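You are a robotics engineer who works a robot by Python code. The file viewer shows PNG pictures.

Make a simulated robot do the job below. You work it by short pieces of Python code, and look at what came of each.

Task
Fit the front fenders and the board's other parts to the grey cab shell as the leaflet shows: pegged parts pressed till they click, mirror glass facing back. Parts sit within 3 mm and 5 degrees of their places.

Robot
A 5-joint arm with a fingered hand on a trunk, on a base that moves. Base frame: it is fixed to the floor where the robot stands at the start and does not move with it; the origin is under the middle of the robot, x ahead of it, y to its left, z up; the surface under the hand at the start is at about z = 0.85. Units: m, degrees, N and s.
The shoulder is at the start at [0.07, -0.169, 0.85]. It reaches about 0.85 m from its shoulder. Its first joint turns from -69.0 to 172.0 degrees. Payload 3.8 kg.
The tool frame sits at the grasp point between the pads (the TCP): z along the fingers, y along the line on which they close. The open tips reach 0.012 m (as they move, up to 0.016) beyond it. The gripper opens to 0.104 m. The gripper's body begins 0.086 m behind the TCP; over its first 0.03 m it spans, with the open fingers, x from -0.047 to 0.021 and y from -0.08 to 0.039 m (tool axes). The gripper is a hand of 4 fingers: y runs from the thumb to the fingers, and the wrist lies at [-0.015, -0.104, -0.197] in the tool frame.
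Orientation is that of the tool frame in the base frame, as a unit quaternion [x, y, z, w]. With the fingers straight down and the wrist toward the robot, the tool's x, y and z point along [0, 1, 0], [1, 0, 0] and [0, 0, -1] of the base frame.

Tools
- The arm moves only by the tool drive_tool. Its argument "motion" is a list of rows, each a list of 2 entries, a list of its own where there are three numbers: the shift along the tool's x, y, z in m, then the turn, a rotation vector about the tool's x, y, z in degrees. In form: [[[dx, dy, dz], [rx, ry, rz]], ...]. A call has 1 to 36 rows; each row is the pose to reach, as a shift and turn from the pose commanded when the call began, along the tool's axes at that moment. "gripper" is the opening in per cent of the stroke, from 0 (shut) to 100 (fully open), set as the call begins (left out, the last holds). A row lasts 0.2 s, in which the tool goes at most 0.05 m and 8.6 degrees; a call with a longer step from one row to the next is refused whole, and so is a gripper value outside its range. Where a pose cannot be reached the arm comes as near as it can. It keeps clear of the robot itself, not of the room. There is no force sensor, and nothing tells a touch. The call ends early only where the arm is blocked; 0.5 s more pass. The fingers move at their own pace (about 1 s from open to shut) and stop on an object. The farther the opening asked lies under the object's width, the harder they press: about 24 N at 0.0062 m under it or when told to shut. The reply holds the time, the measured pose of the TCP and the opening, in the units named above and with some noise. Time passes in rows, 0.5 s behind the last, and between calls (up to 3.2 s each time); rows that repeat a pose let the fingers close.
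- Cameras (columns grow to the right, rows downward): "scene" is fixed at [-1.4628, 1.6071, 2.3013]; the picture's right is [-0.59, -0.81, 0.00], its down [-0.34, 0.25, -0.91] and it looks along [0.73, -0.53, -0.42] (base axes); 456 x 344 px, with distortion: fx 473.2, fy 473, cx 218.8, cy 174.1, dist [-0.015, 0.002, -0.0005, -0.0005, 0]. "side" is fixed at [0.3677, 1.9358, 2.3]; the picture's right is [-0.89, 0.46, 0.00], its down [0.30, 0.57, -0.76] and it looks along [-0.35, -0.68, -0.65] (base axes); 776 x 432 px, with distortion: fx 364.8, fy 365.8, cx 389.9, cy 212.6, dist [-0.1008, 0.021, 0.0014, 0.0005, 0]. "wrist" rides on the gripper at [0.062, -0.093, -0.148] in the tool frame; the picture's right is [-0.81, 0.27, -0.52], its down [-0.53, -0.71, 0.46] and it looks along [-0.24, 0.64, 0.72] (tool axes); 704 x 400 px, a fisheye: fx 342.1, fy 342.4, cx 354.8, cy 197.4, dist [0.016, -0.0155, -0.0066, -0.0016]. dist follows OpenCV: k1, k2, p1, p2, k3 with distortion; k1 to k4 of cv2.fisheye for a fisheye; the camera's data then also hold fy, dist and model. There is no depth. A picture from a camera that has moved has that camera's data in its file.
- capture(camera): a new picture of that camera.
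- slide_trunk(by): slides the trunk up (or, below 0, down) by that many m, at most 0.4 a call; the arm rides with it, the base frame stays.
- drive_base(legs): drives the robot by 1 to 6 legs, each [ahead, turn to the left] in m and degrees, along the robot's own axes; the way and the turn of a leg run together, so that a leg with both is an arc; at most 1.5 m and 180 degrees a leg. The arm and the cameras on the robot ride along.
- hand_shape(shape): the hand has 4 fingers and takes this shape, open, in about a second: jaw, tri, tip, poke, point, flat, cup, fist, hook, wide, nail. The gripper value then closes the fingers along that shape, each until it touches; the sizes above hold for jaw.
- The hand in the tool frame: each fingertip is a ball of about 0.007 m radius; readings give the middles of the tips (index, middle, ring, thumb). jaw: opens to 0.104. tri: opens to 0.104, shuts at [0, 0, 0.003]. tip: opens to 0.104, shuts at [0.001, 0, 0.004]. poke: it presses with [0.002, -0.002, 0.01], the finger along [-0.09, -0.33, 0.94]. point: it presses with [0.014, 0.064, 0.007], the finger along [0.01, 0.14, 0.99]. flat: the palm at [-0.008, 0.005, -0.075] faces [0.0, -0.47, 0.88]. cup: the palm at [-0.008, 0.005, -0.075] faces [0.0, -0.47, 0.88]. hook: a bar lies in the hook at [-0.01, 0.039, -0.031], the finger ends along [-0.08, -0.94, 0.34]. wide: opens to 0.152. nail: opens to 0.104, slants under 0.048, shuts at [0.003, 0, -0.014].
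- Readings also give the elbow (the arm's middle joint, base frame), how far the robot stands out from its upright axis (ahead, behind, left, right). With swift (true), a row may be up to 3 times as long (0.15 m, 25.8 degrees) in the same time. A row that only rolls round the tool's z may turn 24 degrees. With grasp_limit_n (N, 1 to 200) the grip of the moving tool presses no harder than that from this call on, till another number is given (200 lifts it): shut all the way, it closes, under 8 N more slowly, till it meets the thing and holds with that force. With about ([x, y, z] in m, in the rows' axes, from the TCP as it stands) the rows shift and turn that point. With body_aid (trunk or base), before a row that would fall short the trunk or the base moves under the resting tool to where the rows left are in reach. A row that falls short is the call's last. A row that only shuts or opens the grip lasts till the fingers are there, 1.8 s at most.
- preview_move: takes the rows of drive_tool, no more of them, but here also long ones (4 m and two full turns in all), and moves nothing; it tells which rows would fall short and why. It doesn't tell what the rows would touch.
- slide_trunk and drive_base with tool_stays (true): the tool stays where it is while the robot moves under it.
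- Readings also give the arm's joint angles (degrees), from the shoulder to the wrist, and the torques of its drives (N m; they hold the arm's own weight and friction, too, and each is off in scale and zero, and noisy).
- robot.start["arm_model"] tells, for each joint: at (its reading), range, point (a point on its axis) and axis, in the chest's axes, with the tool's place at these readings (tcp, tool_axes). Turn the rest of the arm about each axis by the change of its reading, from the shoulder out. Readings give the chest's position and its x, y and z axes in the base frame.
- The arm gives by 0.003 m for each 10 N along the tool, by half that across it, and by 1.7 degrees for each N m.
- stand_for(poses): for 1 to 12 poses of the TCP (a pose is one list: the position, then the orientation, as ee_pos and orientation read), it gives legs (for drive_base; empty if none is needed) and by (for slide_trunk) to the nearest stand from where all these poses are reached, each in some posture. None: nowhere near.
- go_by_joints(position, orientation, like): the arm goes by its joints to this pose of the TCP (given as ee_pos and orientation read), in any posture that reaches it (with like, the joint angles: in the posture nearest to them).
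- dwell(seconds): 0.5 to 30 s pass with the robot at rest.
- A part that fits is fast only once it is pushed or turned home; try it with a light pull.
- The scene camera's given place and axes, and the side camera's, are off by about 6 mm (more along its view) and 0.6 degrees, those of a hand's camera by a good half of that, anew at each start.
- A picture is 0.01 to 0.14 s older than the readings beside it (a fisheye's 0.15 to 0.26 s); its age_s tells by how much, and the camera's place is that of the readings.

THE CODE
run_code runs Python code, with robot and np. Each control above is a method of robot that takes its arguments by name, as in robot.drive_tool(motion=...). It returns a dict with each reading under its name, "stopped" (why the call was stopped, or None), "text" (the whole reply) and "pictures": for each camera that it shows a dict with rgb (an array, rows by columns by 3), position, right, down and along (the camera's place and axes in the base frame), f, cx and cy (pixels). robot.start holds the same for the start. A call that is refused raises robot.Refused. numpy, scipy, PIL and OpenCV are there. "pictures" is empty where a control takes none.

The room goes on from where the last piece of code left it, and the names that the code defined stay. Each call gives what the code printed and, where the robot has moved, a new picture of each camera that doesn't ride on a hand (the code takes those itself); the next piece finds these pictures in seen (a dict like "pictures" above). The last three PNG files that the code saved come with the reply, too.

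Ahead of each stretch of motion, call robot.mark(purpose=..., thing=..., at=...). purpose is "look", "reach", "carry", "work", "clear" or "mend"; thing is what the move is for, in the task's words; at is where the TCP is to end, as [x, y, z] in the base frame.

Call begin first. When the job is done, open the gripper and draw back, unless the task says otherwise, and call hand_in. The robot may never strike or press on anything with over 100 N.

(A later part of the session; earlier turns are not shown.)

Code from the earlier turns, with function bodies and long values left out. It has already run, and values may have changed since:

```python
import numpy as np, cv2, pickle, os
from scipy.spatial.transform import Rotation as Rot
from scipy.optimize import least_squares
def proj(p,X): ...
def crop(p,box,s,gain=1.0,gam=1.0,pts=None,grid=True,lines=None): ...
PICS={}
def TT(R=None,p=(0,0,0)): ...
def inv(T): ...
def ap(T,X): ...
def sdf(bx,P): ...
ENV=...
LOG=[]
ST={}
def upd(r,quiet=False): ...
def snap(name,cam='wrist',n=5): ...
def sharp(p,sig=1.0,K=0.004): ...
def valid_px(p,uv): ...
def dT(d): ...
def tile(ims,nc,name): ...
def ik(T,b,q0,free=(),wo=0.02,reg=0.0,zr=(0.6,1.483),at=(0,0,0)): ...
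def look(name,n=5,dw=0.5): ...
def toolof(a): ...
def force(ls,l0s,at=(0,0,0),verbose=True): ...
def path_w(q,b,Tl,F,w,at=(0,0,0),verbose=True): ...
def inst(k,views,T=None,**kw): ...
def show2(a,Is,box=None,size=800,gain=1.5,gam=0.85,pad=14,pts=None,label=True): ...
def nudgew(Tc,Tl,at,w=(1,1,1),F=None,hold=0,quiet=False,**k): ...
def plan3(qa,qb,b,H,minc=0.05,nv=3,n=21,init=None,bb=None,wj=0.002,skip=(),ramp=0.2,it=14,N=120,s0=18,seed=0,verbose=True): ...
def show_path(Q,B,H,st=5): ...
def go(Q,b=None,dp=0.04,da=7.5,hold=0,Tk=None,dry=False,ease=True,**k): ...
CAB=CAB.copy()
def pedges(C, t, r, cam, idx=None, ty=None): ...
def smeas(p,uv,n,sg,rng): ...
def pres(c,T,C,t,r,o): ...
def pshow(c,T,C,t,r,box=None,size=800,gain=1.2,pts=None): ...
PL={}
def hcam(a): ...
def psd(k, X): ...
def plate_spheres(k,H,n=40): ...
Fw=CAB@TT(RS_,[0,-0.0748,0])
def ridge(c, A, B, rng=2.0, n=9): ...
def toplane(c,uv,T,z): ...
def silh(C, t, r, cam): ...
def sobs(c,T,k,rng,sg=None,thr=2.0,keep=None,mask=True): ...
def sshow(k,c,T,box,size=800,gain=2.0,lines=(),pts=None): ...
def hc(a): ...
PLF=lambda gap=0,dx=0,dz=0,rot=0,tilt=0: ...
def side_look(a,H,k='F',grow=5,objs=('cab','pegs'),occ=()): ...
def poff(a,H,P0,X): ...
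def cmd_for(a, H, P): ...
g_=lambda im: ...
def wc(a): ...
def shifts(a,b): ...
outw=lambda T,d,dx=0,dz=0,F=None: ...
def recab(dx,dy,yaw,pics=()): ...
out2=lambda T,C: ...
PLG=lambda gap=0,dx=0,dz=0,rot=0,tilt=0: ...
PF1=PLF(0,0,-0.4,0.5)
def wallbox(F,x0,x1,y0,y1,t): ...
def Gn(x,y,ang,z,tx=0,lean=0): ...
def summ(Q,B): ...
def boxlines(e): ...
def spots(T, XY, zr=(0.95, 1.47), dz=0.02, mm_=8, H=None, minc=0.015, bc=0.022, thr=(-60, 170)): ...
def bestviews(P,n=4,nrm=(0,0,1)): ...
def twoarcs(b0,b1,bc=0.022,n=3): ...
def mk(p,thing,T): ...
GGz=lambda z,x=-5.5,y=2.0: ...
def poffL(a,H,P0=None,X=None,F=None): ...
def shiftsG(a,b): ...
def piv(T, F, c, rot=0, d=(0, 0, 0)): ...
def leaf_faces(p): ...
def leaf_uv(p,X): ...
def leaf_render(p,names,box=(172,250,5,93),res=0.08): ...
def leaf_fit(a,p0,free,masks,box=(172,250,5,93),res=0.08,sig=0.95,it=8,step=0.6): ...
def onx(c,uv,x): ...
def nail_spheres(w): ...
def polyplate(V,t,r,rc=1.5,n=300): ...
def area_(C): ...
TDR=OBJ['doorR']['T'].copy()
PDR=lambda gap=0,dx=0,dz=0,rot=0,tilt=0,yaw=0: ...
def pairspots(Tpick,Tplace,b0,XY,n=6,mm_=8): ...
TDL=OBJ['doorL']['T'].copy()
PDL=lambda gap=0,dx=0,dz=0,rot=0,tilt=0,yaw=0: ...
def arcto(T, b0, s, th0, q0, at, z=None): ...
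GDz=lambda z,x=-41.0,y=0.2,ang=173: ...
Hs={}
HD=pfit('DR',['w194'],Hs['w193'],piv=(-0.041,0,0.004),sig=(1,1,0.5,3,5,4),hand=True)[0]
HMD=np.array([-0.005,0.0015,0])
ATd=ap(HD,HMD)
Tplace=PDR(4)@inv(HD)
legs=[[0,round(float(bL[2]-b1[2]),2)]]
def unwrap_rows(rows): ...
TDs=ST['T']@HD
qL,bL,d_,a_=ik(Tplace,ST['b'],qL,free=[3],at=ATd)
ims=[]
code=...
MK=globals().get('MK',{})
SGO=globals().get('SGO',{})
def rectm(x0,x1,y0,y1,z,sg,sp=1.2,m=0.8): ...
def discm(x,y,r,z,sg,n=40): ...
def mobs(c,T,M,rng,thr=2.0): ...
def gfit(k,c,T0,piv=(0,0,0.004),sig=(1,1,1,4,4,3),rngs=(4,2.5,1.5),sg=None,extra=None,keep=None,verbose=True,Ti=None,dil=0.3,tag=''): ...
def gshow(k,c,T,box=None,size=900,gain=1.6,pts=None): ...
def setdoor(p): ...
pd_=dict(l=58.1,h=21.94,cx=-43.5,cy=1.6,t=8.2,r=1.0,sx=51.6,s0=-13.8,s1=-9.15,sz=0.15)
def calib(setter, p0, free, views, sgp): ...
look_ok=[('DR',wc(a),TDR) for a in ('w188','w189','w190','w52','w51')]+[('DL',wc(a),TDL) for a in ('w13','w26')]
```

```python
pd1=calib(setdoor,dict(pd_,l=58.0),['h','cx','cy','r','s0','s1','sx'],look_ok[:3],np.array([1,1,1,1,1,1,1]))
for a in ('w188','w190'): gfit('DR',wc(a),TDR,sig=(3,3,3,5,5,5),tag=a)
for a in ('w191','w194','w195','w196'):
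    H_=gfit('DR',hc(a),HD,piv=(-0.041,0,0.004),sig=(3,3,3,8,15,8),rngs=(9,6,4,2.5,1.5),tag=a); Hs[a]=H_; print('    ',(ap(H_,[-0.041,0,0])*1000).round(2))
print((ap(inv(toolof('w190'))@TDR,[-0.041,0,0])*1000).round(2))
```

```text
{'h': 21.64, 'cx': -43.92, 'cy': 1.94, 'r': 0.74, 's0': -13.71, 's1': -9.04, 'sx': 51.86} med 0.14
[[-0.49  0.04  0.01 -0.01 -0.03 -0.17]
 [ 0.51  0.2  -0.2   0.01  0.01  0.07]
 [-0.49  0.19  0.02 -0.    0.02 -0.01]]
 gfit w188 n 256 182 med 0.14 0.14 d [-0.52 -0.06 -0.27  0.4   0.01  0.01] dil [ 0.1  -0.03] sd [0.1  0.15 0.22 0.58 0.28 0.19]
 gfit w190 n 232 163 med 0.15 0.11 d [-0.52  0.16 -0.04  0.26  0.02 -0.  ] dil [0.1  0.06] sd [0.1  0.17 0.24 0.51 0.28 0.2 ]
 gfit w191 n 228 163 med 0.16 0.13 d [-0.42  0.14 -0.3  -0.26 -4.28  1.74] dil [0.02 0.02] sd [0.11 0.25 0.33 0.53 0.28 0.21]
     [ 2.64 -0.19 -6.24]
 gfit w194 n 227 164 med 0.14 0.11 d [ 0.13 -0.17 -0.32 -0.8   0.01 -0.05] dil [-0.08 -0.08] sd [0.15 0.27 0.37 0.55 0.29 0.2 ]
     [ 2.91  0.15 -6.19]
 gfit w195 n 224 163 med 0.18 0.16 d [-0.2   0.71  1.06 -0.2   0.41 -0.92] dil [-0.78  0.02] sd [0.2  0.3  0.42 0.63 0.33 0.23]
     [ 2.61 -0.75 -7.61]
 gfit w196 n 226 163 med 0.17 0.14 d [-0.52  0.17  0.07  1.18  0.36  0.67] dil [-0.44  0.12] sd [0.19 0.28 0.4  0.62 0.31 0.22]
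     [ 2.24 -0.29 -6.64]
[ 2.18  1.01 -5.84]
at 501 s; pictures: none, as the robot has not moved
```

```python
def refit(k,a,H,piv,sig=(2,2,0.25,3,8,5),**kw): return gfit(k,hc(a),H,piv=piv,sig=sig,tag=a,**{'rngs':(5,3,2,1.5),**kw})
HD=Hs['w194']; HD=refit('DR','w196',HD,(-0.041,0,0.004)); ATd=ap(HD,HMD); HND=np.r_[nail_spheres(0.04),plate_spheres('DR',HD)]
b2=ST['b'].copy()
Qin=path_w(qL,b2,[PDR(g)@inv(HD) for g in (18,30,45,65)],CAB,(1,3,1),at=ATd)[:0:-1]
Q2=plan3(ST['q'],Qin[0],b2,HND,minc=0.04); Qall=np.r_[Q2,Qin[1:]]; show_path(Qall,b2,HND,7)
Tc=go(Qall,b2,da=7)
side_look('w197',HD,k='DR')
def poffD(a,H): return poffL(a,H,PDR(),HMD,Fw)
HD1=refit('DR','w197',HD,(-0.041,0,0.004)); poffD('w197',HD1)
tile([gshow('DR',hc('w197'),HD1,(140,100,410,300),950,2.0),show2('w197',[inst('cab',['w197']),inst('pegs',['w197'])],(60,20,460,400),950,2.2)],2,'v1.png')
```

```text
gfit w196 n 227 163 med 0.15 0.12 d [-0.63  0.19  0.14  2.    0.26  0.75] dil [-0.39  0.12] sd [0.18 0.2  0.28 0.58 0.29 0.2 ]
end q [ -55.1  105.1   64.5   74.  -128.6] mm 0.00 deg [-2.33 -0.03 -1.57]
plan cost 0.22 len 0.10 (direct 0.10) minclear 0.037 mid 0.060 margin 11 self 0.183
[[ -38.      90.      59.      72.     -71.       0.754   -0.487    1.024    0.056]
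 [ -41.      92.      60.      72.     -81.       0.745   -0.476    1.019    0.067]
 [ -45.      95.      61.      73.     -92.       0.735   -0.464    1.017    0.08 ]
 [ -49.      98.      61.      73.    -102.       0.725   -0.451    1.013    0.075]
 [ -51.     101.      62.      74.    -111.       0.716   -0.439    1.009    0.066]
 [ -54.     103.      63.      74.    -121.       0.706   -0.424    1.007    0.053]
 [ -53.     106.      71.      70.    -128.       0.694   -0.375    1.006    0.01 ]]
len 0.14 {'dbox': 0.0559, 'c_floor': 0.0196, 'c_front': 0.0181, 'c_rear': 0.0189, 'c_sideR': 0.0179, 'c_rpR': 0.0183, 'c_fpR': 0.0216, 'c_brkR': 0.0075, 'seatA': 0.042, 'seatAb': 0.0435, 'dash': 0.0368, 'a_F1': 0.0096, 'a_F1a': 0.0117, 'a_F1b': 0.0152} self 0.183 margin 11
rows 12 t 504.3 None q [ -53.2  105.9   73.1   68.6 -127.5] w 0.0373 tq [ 7.9   9.51 -0.71  0.82  0.01] err [0.3  1.73 0.56] []
cam w197 coarse 0.83 [-1.9 -0.4  2.5 -2.9 -0.4 -3.5] [774, 41]
 gfit w197 n 227 162 med 0.20 0.11 d [ 0.56  0.98  0.89 -3.05 -0.09 -1.85] dil [-0.53 -0.07] sd [0.22 0.33 0.44 0.73 0.34 0.23]
w197 offset (x, up, out) mm [ 2.21 -2.74 19.31] deg [-2.84  0.38 -1.9 ]
at 505 s; pictures: scene, side, v1.png
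```

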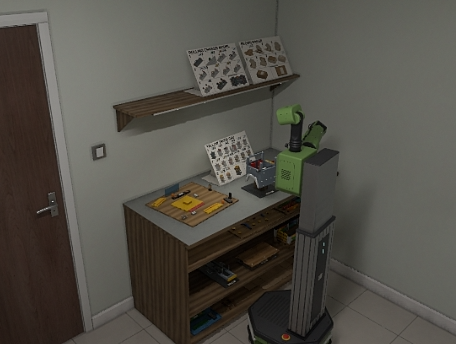

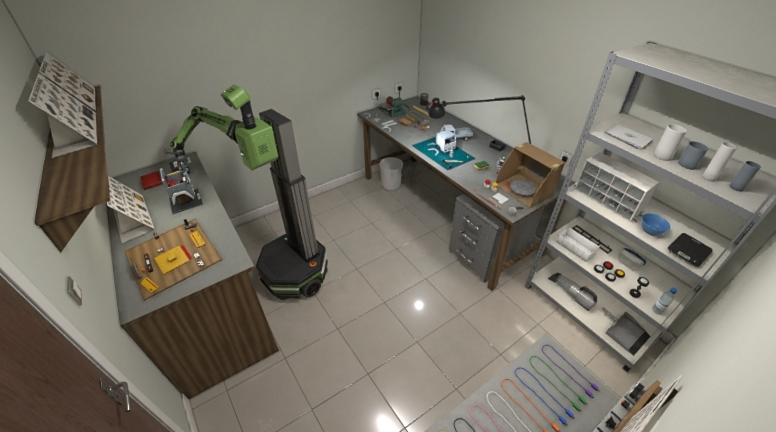

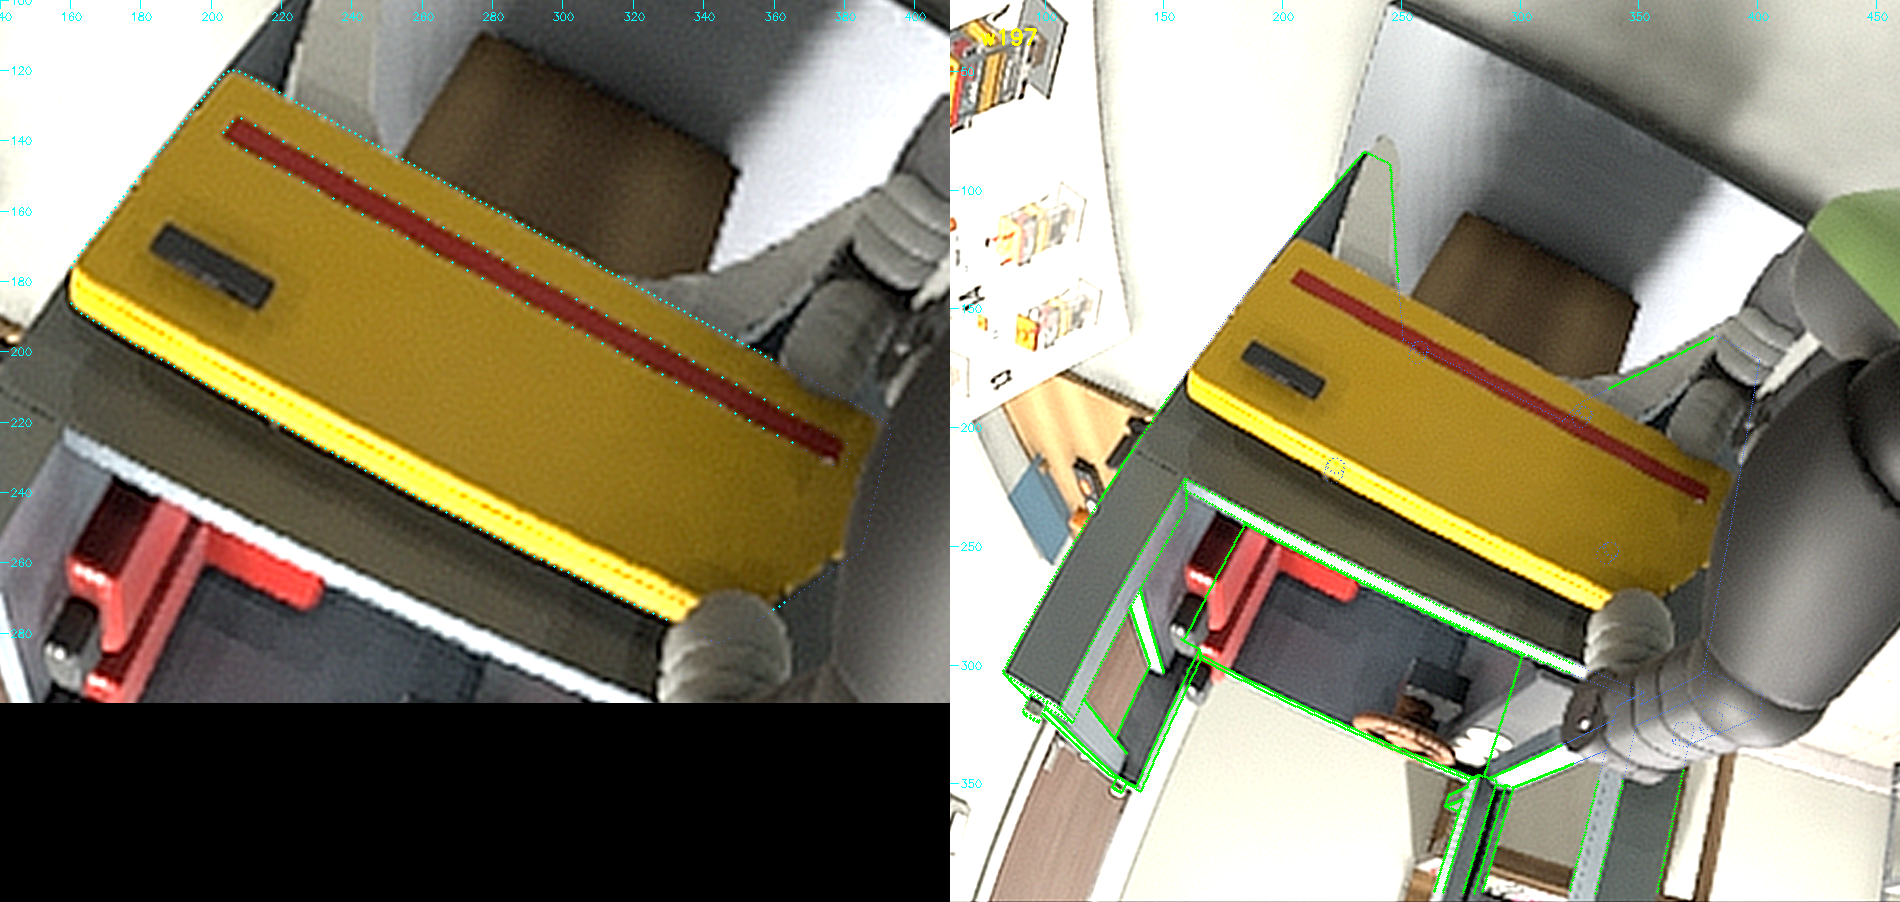

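```python
Href=Hs['w194'].copy(); PV=(-0.041,0,0.004)
def refD(a,Ti=None,k='DR'): return gfit(k,hc(a),Href,piv=PV,sig=(2,2,0.08,0.25,8,5),rngs=(5,3,2,1.5),tag=a,Ti=Ti,dil=0.6)
HD=refD('w197'); poffD('w197',HD); ATd=ap(HD,HMD)
def fclear(T,S):
    P=ap(T,S[:,:3]); dF=psd('F',ap(inv(PF1),P))-S[:,3]*1000; return 'fender %.1f'%dF.min(),{k:round(float((sdf(ENV[k],P)-S[:,3]).min()*1000),1) for k in ('c_brkR','c_sideR','c_fpR')}
print(fclear(PDR(0)@inv(HD),nail_spheres(0.039)),fclear(PDR(0,dz=-2,dx=2)@inv(HD),nail_spheres(0.039)),fclear(PDR(0)@inv(HD),nail_spheres(0.05)))
base_=LOG[-2:]
Tc=nudgew(Tc,[cmd_for('w197',HD,PDR(g,dz=0.0)) for g in (15,10,7)],ATd,w=(1,3,3))
side_look('w198',HD,k='DR'); HD=refD('w198',HD); poffD('w198',HD); force(LOG[-2:],base_,ATd); print((Tc[:3,3]-toolof('w198')[:3,3])@Fw[:3,:3]*1000)
tile([gshow('DR',hc('w198'),HD,(140,100,410,300),950,2.0)],2,'v1.png')
```

```text
gfit w197 n 228 164 med 0.20 0.16 d [-0.16  0.48  0.16 -0.44 -0.3  -0.75] dil [-0.22  0.01] sd [0.21 0.25 0.35 0.67 0.33 0.23]
w197 offset (x, up, out) mm [ 2.15 -3.17 18.73] deg [-2.22 -0.11 -1.54]
('fender 4.4', {'c_brkR': 5.0, 'c_sideR': 0.1, 'c_fpR': 9.6}) ('fender 2.4', {'c_brkR': 6.2, 'c_sideR': 0.1, 'c_fpR': 11.4}) ('fender 2.3', {'c_brkR': 5.1, 'c_sideR': 0.2, 'c_fpR': 9.9})
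end q [ -51.3  104.5   75.8   66.9 -128.1] mm 0.00 deg [-0.47 -0.   -0.04]
nudge t 505.8 None w 0.0371 tq [ 8.17 10.28  0.32  0.8  -0.02] []
cam w198 coarse 0.83 [-1.3  0.8 -0.  -0.6  0.2 -2.8] [779, 33]
 gfit w198 n 230 164 med 0.15 0.16 d [ 0.37  0.61  0.62  0.01 -0.1  -1.98] dil [-0.04  0.03] sd [0.13 0.27 0.38 0.23 0.29 0.2 ]
w198 offset (x, up, out) mm [1.   0.67 7.44] deg [-0.06  0.05 -1.27]
t 506.3 hand pushes (cab axes) [ 0.3  1.7 -1. ] res [-0.24  0.17 -0.08 -0.04 -0.03]
[-2.0298  0.9976 -0.692 ]
at 506 s; pictures: scene, side, v1.png
```

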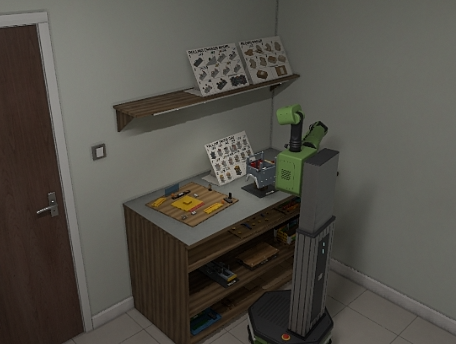

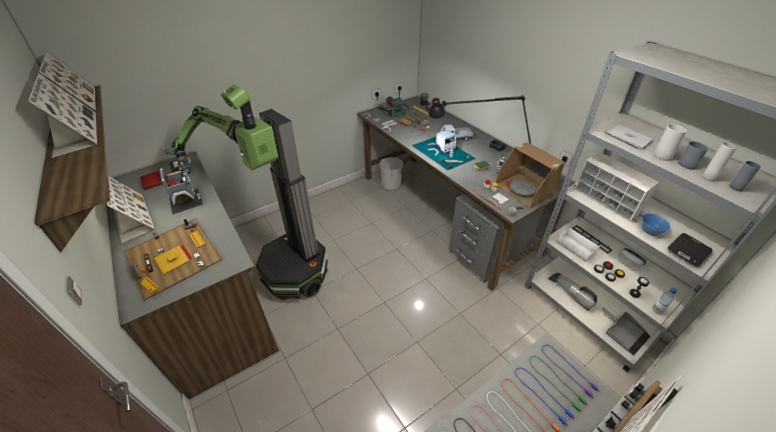

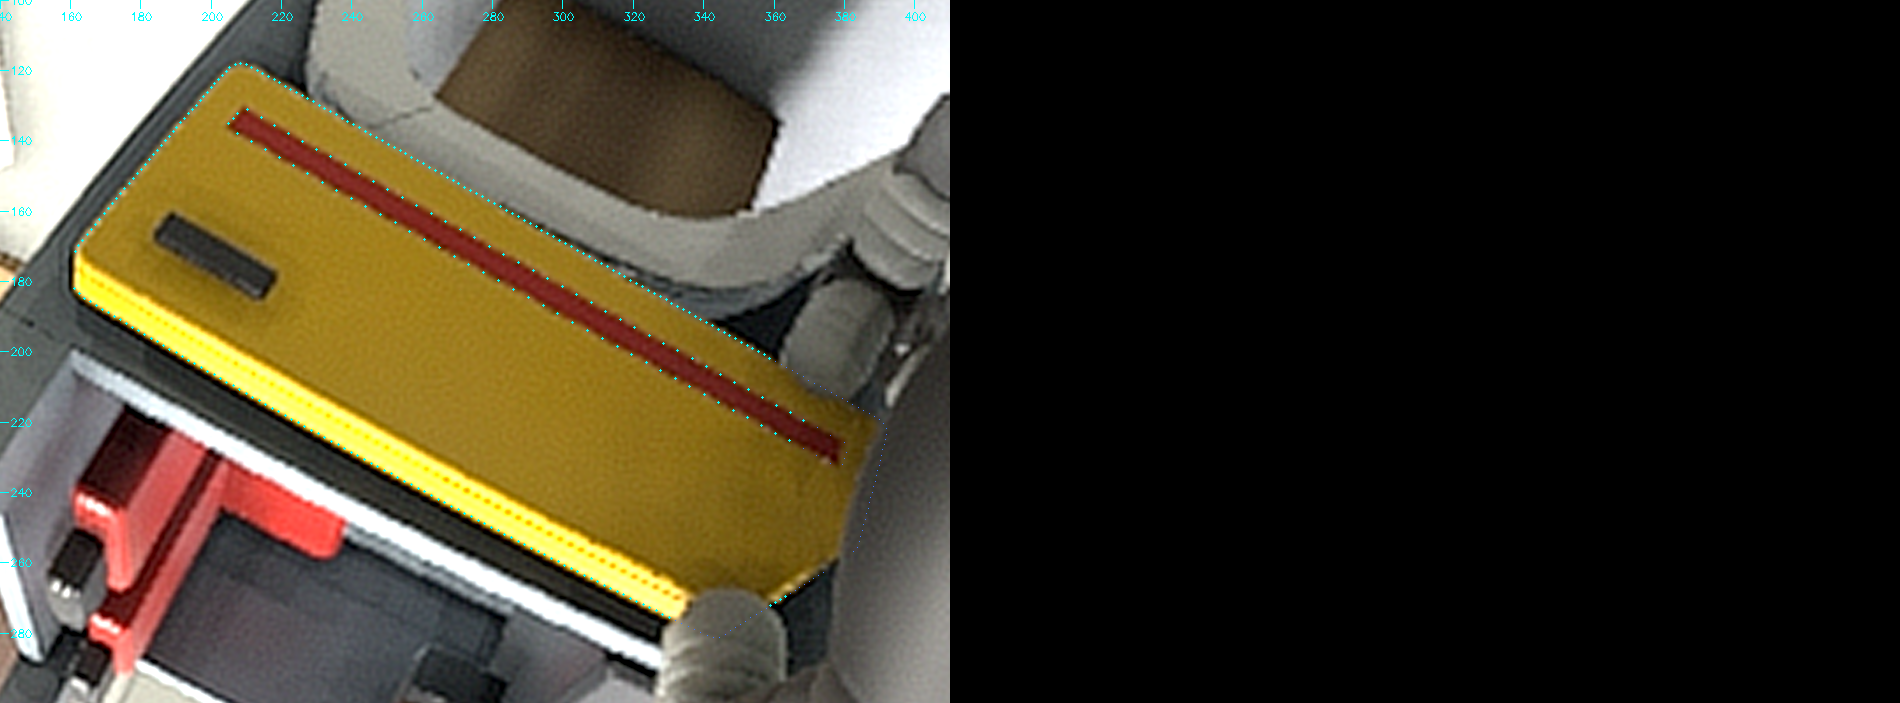

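```python
mk('work','right door',PDR()@inv(HD))
XF=np.array([-0.038,-0.0043,0]); XR=np.array([0.0277,0.0073,0])
def stateD(a,show=False):
    global HD,ATd
    side_look(a,HD,k='DR'); HD=refD(a,HD); ATd=ap(HD,XF); P=inv(Fw)@toolof(a)@HD
    f=force(LOG[-2:],base_,ATd,verbose=False)
    print(a,'front',((ap(P,XF)-XF-[0,0.031,0])*1000).round(2),'rear',((ap(P,XR)-XR-[0,0.031,0])*1000).round(2),'deg',np.degrees(Rot.from_matrix(P[:3,:3]).as_rotvec()).round(2),'F',f.round(1),'cmd-cam',((Tc[:3,3]-toolof(a)[:3,3])@Fw[:3,:3]*1000).round(1))
ATd=ap(HD,XF)
Tc=nudgew(Tc,[cmd_for('w198',HD,PDR(g,dx=0.3,dz=-1.6,rot=0.3)) for g in (6,2.6)],ATd,w=(1,3,3))
stateD('w199')
```

```text
end q [ -50.9  103.9   77.3   64.9 -129.5] mm 0.00 deg [-0.02 -0.   -0.  ]
nudge t 507.1 None w 0.0372 tq [ 7.92 10.16  1.58  0.99 -0.11] []
cam w199 coarse 0.82 [-0.3  0.2  0.8 -1.9 -0.6 -3.4] [777, 36]
 gfit w199 n 227 162 med 0.20 0.14 d [ 0.21  0.89  1.29 -0.26 -4.09 -1.97] dil [-0.05  0.01] sd [0.17 0.32 0.43 0.53 0.3  0.22]
w199 front [ 0.05 -1.68  5.96] rear [-0.26 -0.94 10.74] deg [-0.06 -4.19  0.64] F [ 0.7  6.4 -2.2] cmd-cam [-1.7  1.2 -3.1]
at 508 s; pictures: scene, side
```

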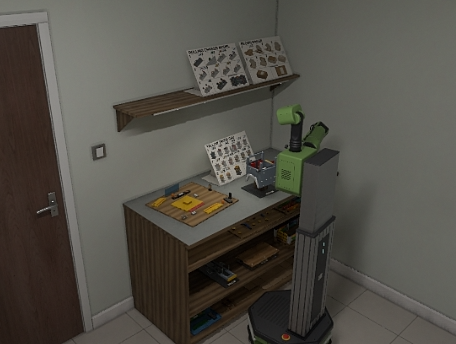

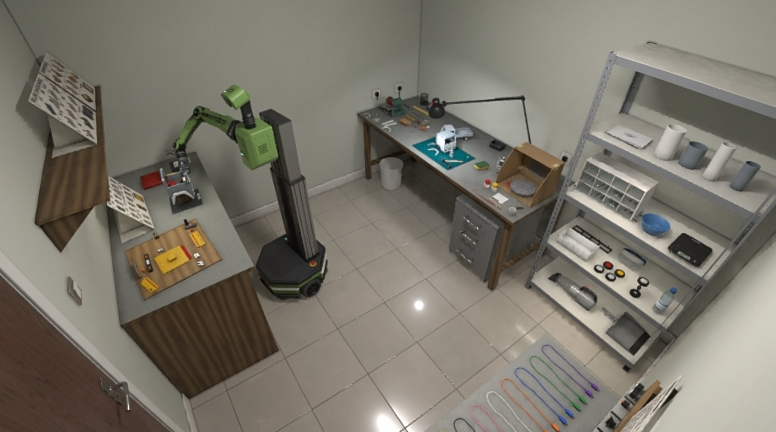

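```python
def refD(a,Ti=None,k='DR'): return gfit(k,hc(a),Href,piv=PV,sig=(2,2,0,0,8,5),rngs=(6,3,2,1.5),tag=a,Ti=Ti,dil=0.6)
def reportD(a):
    H=refD(a,HD); P=inv(Fw)@toolof(a)@H; print(a,'front',((ap(P,XF)-XF-[0,0.031,0])*1000).round(2),'rear',((ap(P,XR)-XR-[0,0.031,0])*1000).round(2),'deg',np.degrees(Rot.from_matrix(P[:3,:3]).as_rotvec()).round(2))
reportD('w198'); reportD('w199')
Tk0=Tc.copy()
Tc=nudgew(Tc,[outw(Tk0,0.7,0,z) for z in (0.5,1.5,2.5,3.5,4.5,5.5)],ATd,w=(1,3,3))
stateD('w200')
tile([gshow('DR',hc('w200'),HD,(140,100,410,300),950,2.0)],2,'v1.png')
```

```text
gfit w198 n 230 164 med 0.20 0.16 d [ 0.37  0.19 -0.4  -1.79] dil [0.06 0.01] sd [0.13 0.05 0.24 0.17]
w198 front [0.92 0.99 6.87] rear [ 1.12 -0.24  7.14] deg [-0.08 -0.25 -1.07]
 gfit w199 n 229 164 med 0.22 0.17 d [ 0.28 -0.07 -4.71 -1.5 ] dil [0.19 0.03] sd [0.1  0.06 0.23 0.17]
w199 front [ 0.25 -2.59  4.68] rear [-0.22 -1.33 10.22] deg [ 0.22 -4.8   1.11]
end q [ -50.3  103.5   76.8   66.2 -129.1] mm 0.00 deg [1.01 0.02 0.08]
nudge t 509.2 None w 0.0373 tq [ 8.57 11.02  0.9   1.14 -0.05] []
cam w200 coarse 0.82 [-0.8  0.3  0.7 -1.9 -1.2 -2.4] [765, 39]
 gfit w200 n 226 158 med 0.31 0.27 d [-0.24 -0.67 -8.25 -0.09] dil [0.29 0.03] sd [0.08 0.07 0.24 0.18]
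w200 front [0.73 2.12 4.08] rear [-0.5   4.81 13.59] deg [ 1.21 -8.12  2.45] F [ 1.2  5.3 -0.2] cmd-cam [-2.3  1.4 -1.6]
at 510 s; pictures: scene, side, v1.png
```

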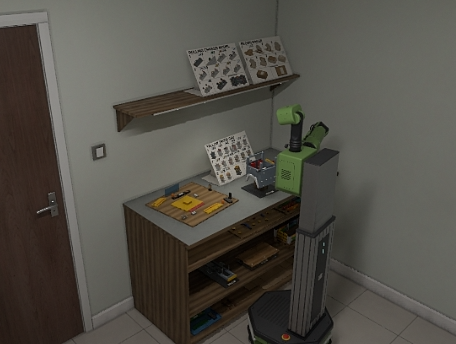

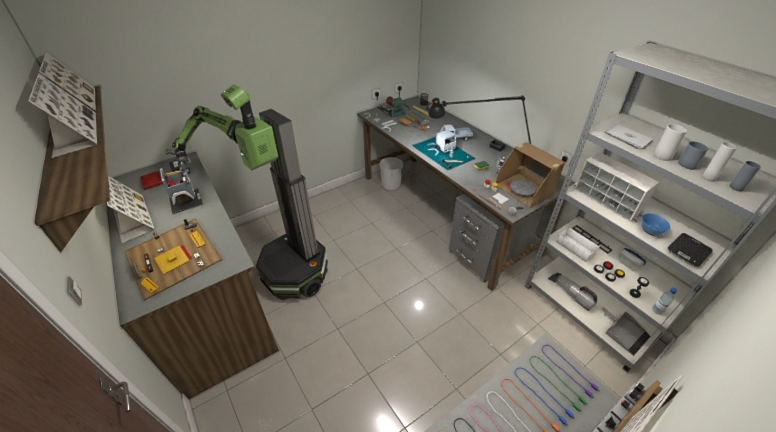

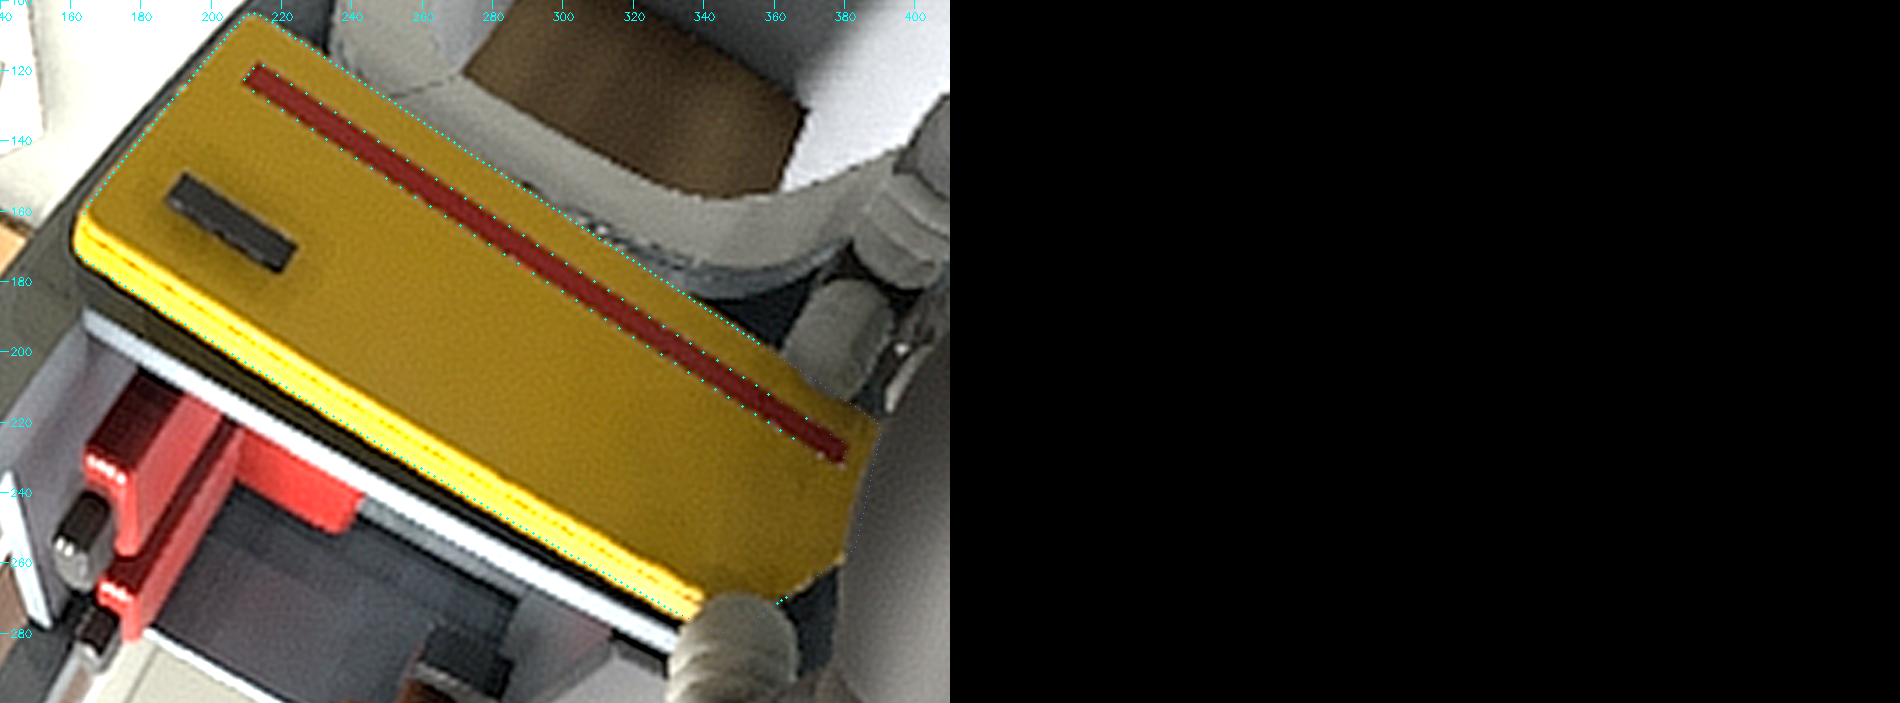

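```python
Tk0=Tc.copy()
Tc=nudgew(Tc,[outw(Tk0,0,x,z) for x,z in ((1.0,0.2),(2.0,0),(2.0,-1),(2.0,-2),(2.0,-3),(2.0,-4),(2.0,-5),(2.0,-5.6))],ATd,w=(1,3,3))
stateD('w201')
tile([gshow('DR',hc('w201'),HD,(140,90,410,300),950,2.0)],2,'v1.png')
```

```text
end q [ -51.   104.3   77.1   64.6 -129.3] mm 0.00 deg [-1.54 -0.03 -0.12]
nudge t 511.7 None w 0.0375 tq [7.28 9.7  1.39 0.67 0.  ] []
cam w201 coarse 0.82 [-1.6 -0.3  1.6 -0.6 -0.5 -2.6] [761, 27]
 gfit w201 n 227 160 med 0.30 0.27 d [ 0.42 -0.54 -8.26 -1.08] dil [0.25 0.04] sd [0.09 0.06 0.24 0.18]
w201 front [ 2.38 -2.57  4.21] rear [ 1.43 -1.18 13.65] deg [-0.23 -8.32  1.21] F [ 0.9  4.9 -3.2] cmd-cam [-1.4  0.6 -1.8]
at 512 s; pictures: scene, side, v1.png
```

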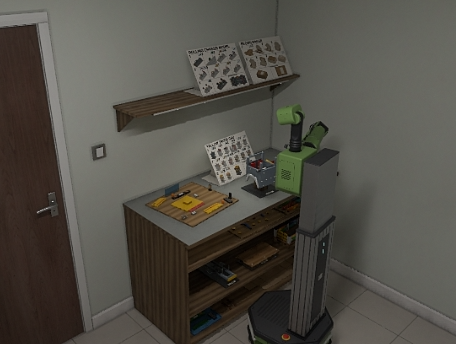

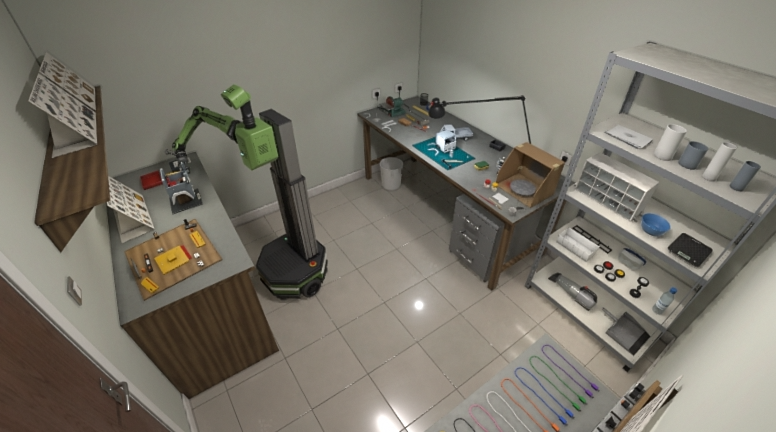

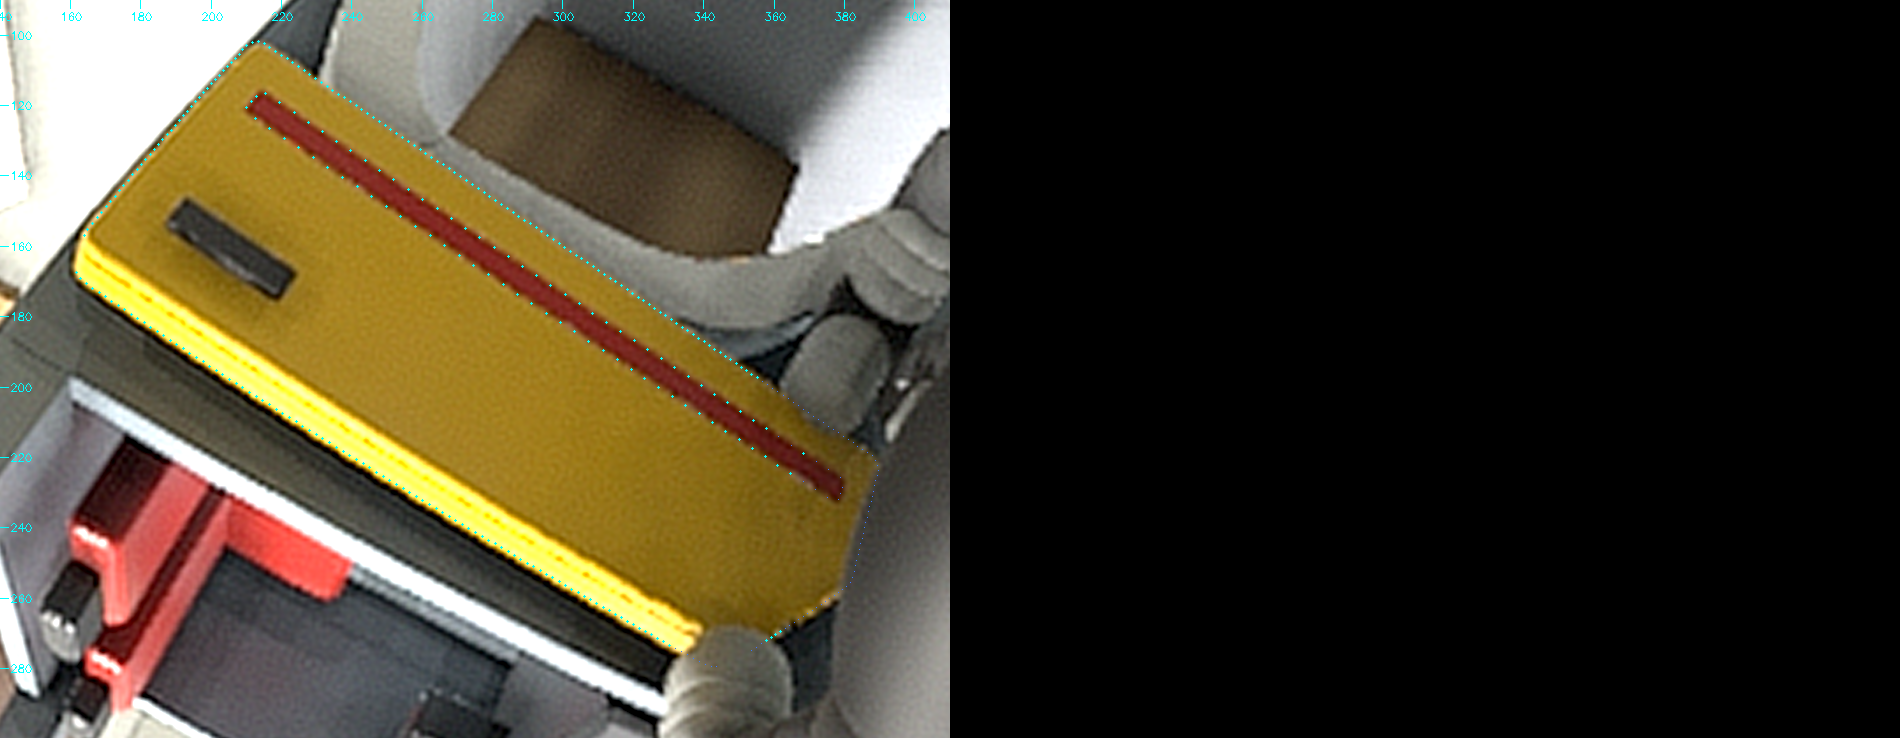

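```python
gfit('DR',hc('w201'),Href,piv=PV,sig=(3,3,3,5,10,5),rngs=(6,3,2,1.5),Ti=HD,dil=0.6)
Tk0=Tc.copy()
Tc=nudgew(Tc,[outw(Tk0,0,x,z) for x,z in ((-0.8,0),(-1.5,0.3),(-1.5,1.2),(-1.5,2.1),(-1.5,3),(-1.5,3.9),(-1.5,4.8),(-1.5,5.6))],ATd,w=(1,3,3))
stateD('w202')
```

```text
gfit  n 219 154 med 0.16 0.12 d [-0.2   2.34  3.83  0.24 -6.86 -2.09] dil [-0.4  -0.02] sd [0.25 0.33 0.44 0.86 0.32 0.26]
end q [ -50.3  103.6   76.8   66.1 -129.1] mm 0.00 deg [1.42 0.03 0.11]
nudge t 514.1 None w 0.0372 tq [ 8.49 10.69  1.51  1.05 -0.11] []
cam w202 coarse 0.83 [-0.8 -0.   0.9 -3.1  0.7 -2.8] [787, 41]
 gfit w202 n 227 158 med 0.33 0.28 d [ 0.46 -0.7  -9.02 -1.3 ] dil [0.32 0.03] sd [0.09 0.07 0.25 0.19]
w202 front [2.05 3.08 4.23] rear [ 0.96  4.33 14.75] deg [ 1.27 -8.99  1.2 ] F [ 0.8  5.7 -0.7] cmd-cam [-2.5  0.4 -1.8]
at 515 s; pictures: scene, side
```

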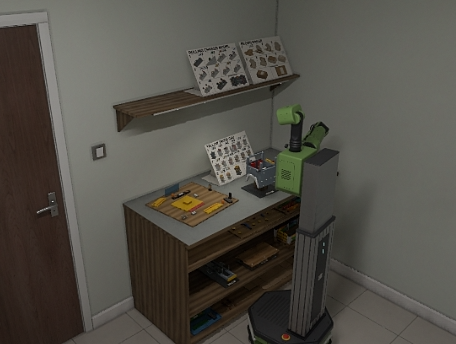

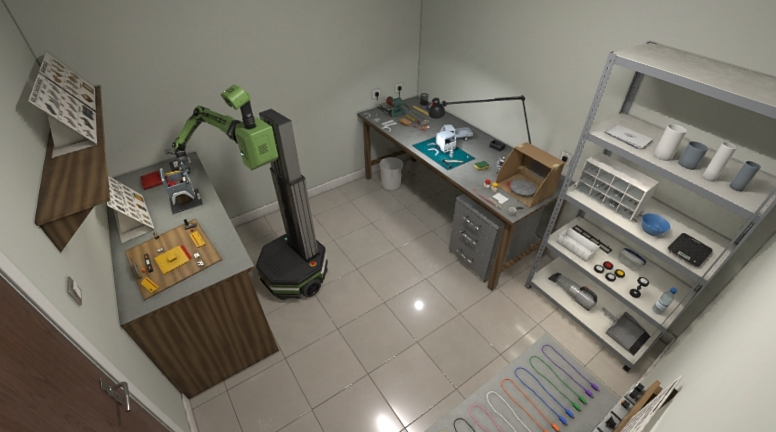

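```python
def stroke(a,dx,dz,n=7,dout=0,F=None):
    global Tc
    Tk=Tc.copy(); L=([(dx,0)] if abs(dx)>0.3 else [])+[(dx,dz*(i+1)/n) for i in range(n)]
    Tc=nudgew(Tc,[outw(Tk,dout,x,z,F=F) for x,z in L],ATd,w=(1,3,3),quiet=True); stateD(a)
stroke('w203',-0.5,-6.4)
```

```text
cam w203 coarse 0.83 [-0.5  0.3  1.1 -1.2 -2.3 -4. ] [736, 36]
 gfit w203 n 226 159 med 0.29 0.31 d [ 0.56 -0.61 -8.95 -1.33] dil [0.27 0.04] sd [0.09 0.07 0.25 0.19]
w203 front [ 0.87 -4.21  3.84] rear [-0.16 -3.08 14.2 ] deg [ 0.15 -9.07  1.  ] F [ 0.6  5.4 -2.9] cmd-cam [-1.7  1.4 -1.4]
at 517 s; pictures: scene, side
```

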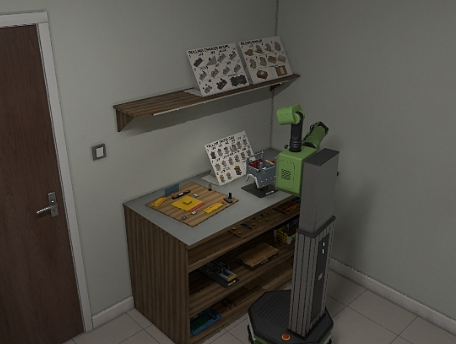

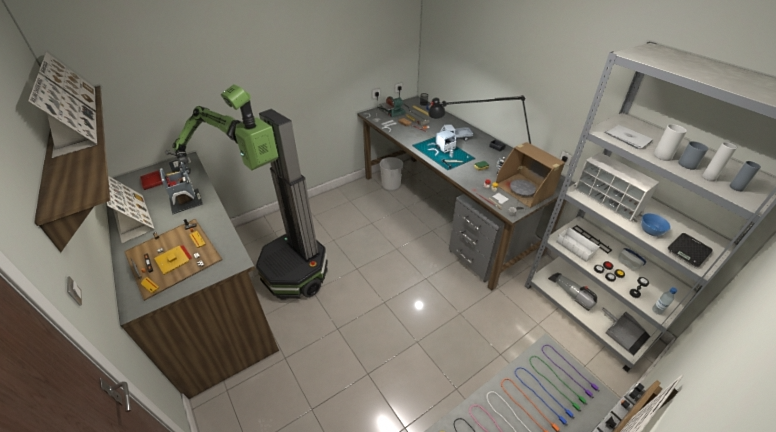

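```python
stroke('w204',-2.1,7.0)
tile([gshow('DR',hc('w204'),HD,(300,170,410,300),950,2.4)],2,'v1.png')
```

```text
cam w204 coarse 0.82 [-1.7  0.7  0.6 -2.7 -1.  -2. ] [810, 46]
 gfit w204 n 227 156 med 0.31 0.24 d [  0.58  -1.32 -10.59  -2.26] dil [0.23 0.04] sd [0.08 0.07 0.25 0.19]
w204 front [-0.94  1.83  3.62] rear [-2.02  1.18 16.11] deg [  1.96 -10.61  -0.38] F [0.2 3.6 3. ] cmd-cam [-2.   1.5 -1.1]
at 519 s; pictures: scene, side, v1.png
```

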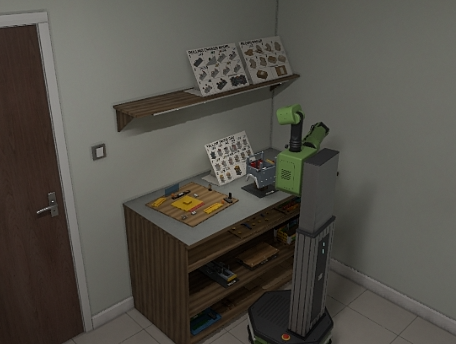

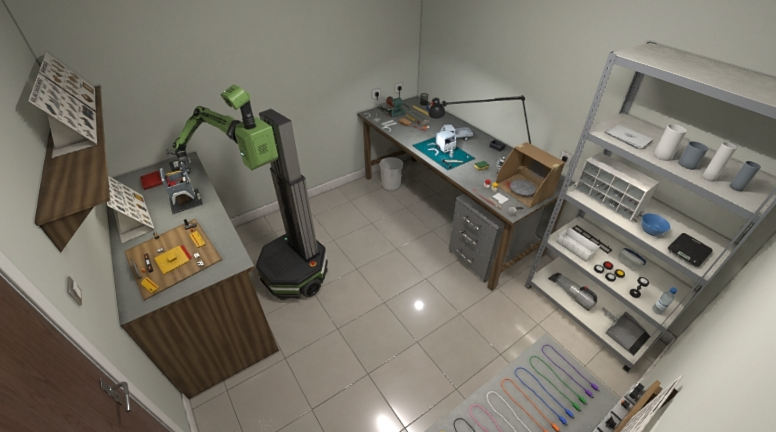

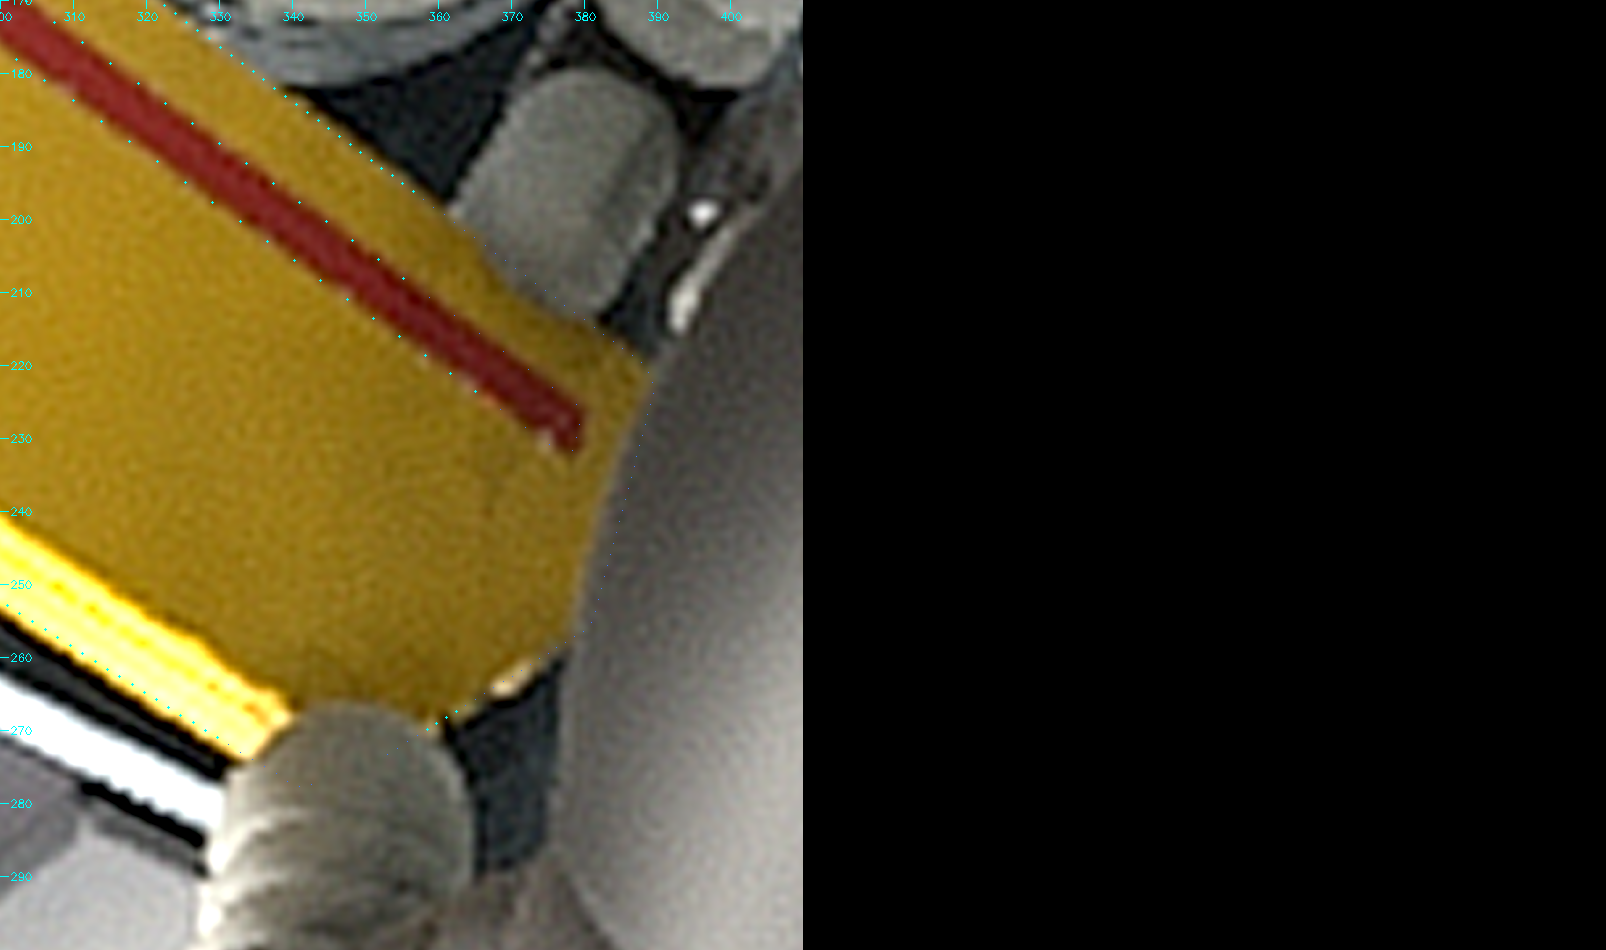

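```python
Tk0=Tc.copy()
Tc=nudgew(Tc,[outw(Tk0,-0.8,0,-0.7),outw(Tk0,-2.3,0,-1.2)],ATd,w=(1,3,3),quiet=True); stateD('w205')
tile([gshow('DR',hc('w205'),HD,(140,90,410,300),950,2.0)],2,'v1.png')
```

```text
cam w205 coarse 0.83 [-0.8  0.3  1.1 -1.6 -0.5 -3.8] [780, 54]
 gfit w205 n 228 157 med 0.30 0.30 d [  0.61  -1.15 -10.03  -2.33] dil [0.32 0.05] sd [0.09 0.07 0.24 0.19]
w205 front [-1.09  1.24  2.96] rear [-2.12  1.02 14.76] deg [  1.87 -10.01  -0.02] F [ 2.6  7.8 -2.4] cmd-cam [-1.8  1.1 -2.8]
at 521 s; pictures: scene, side, v1.png
```

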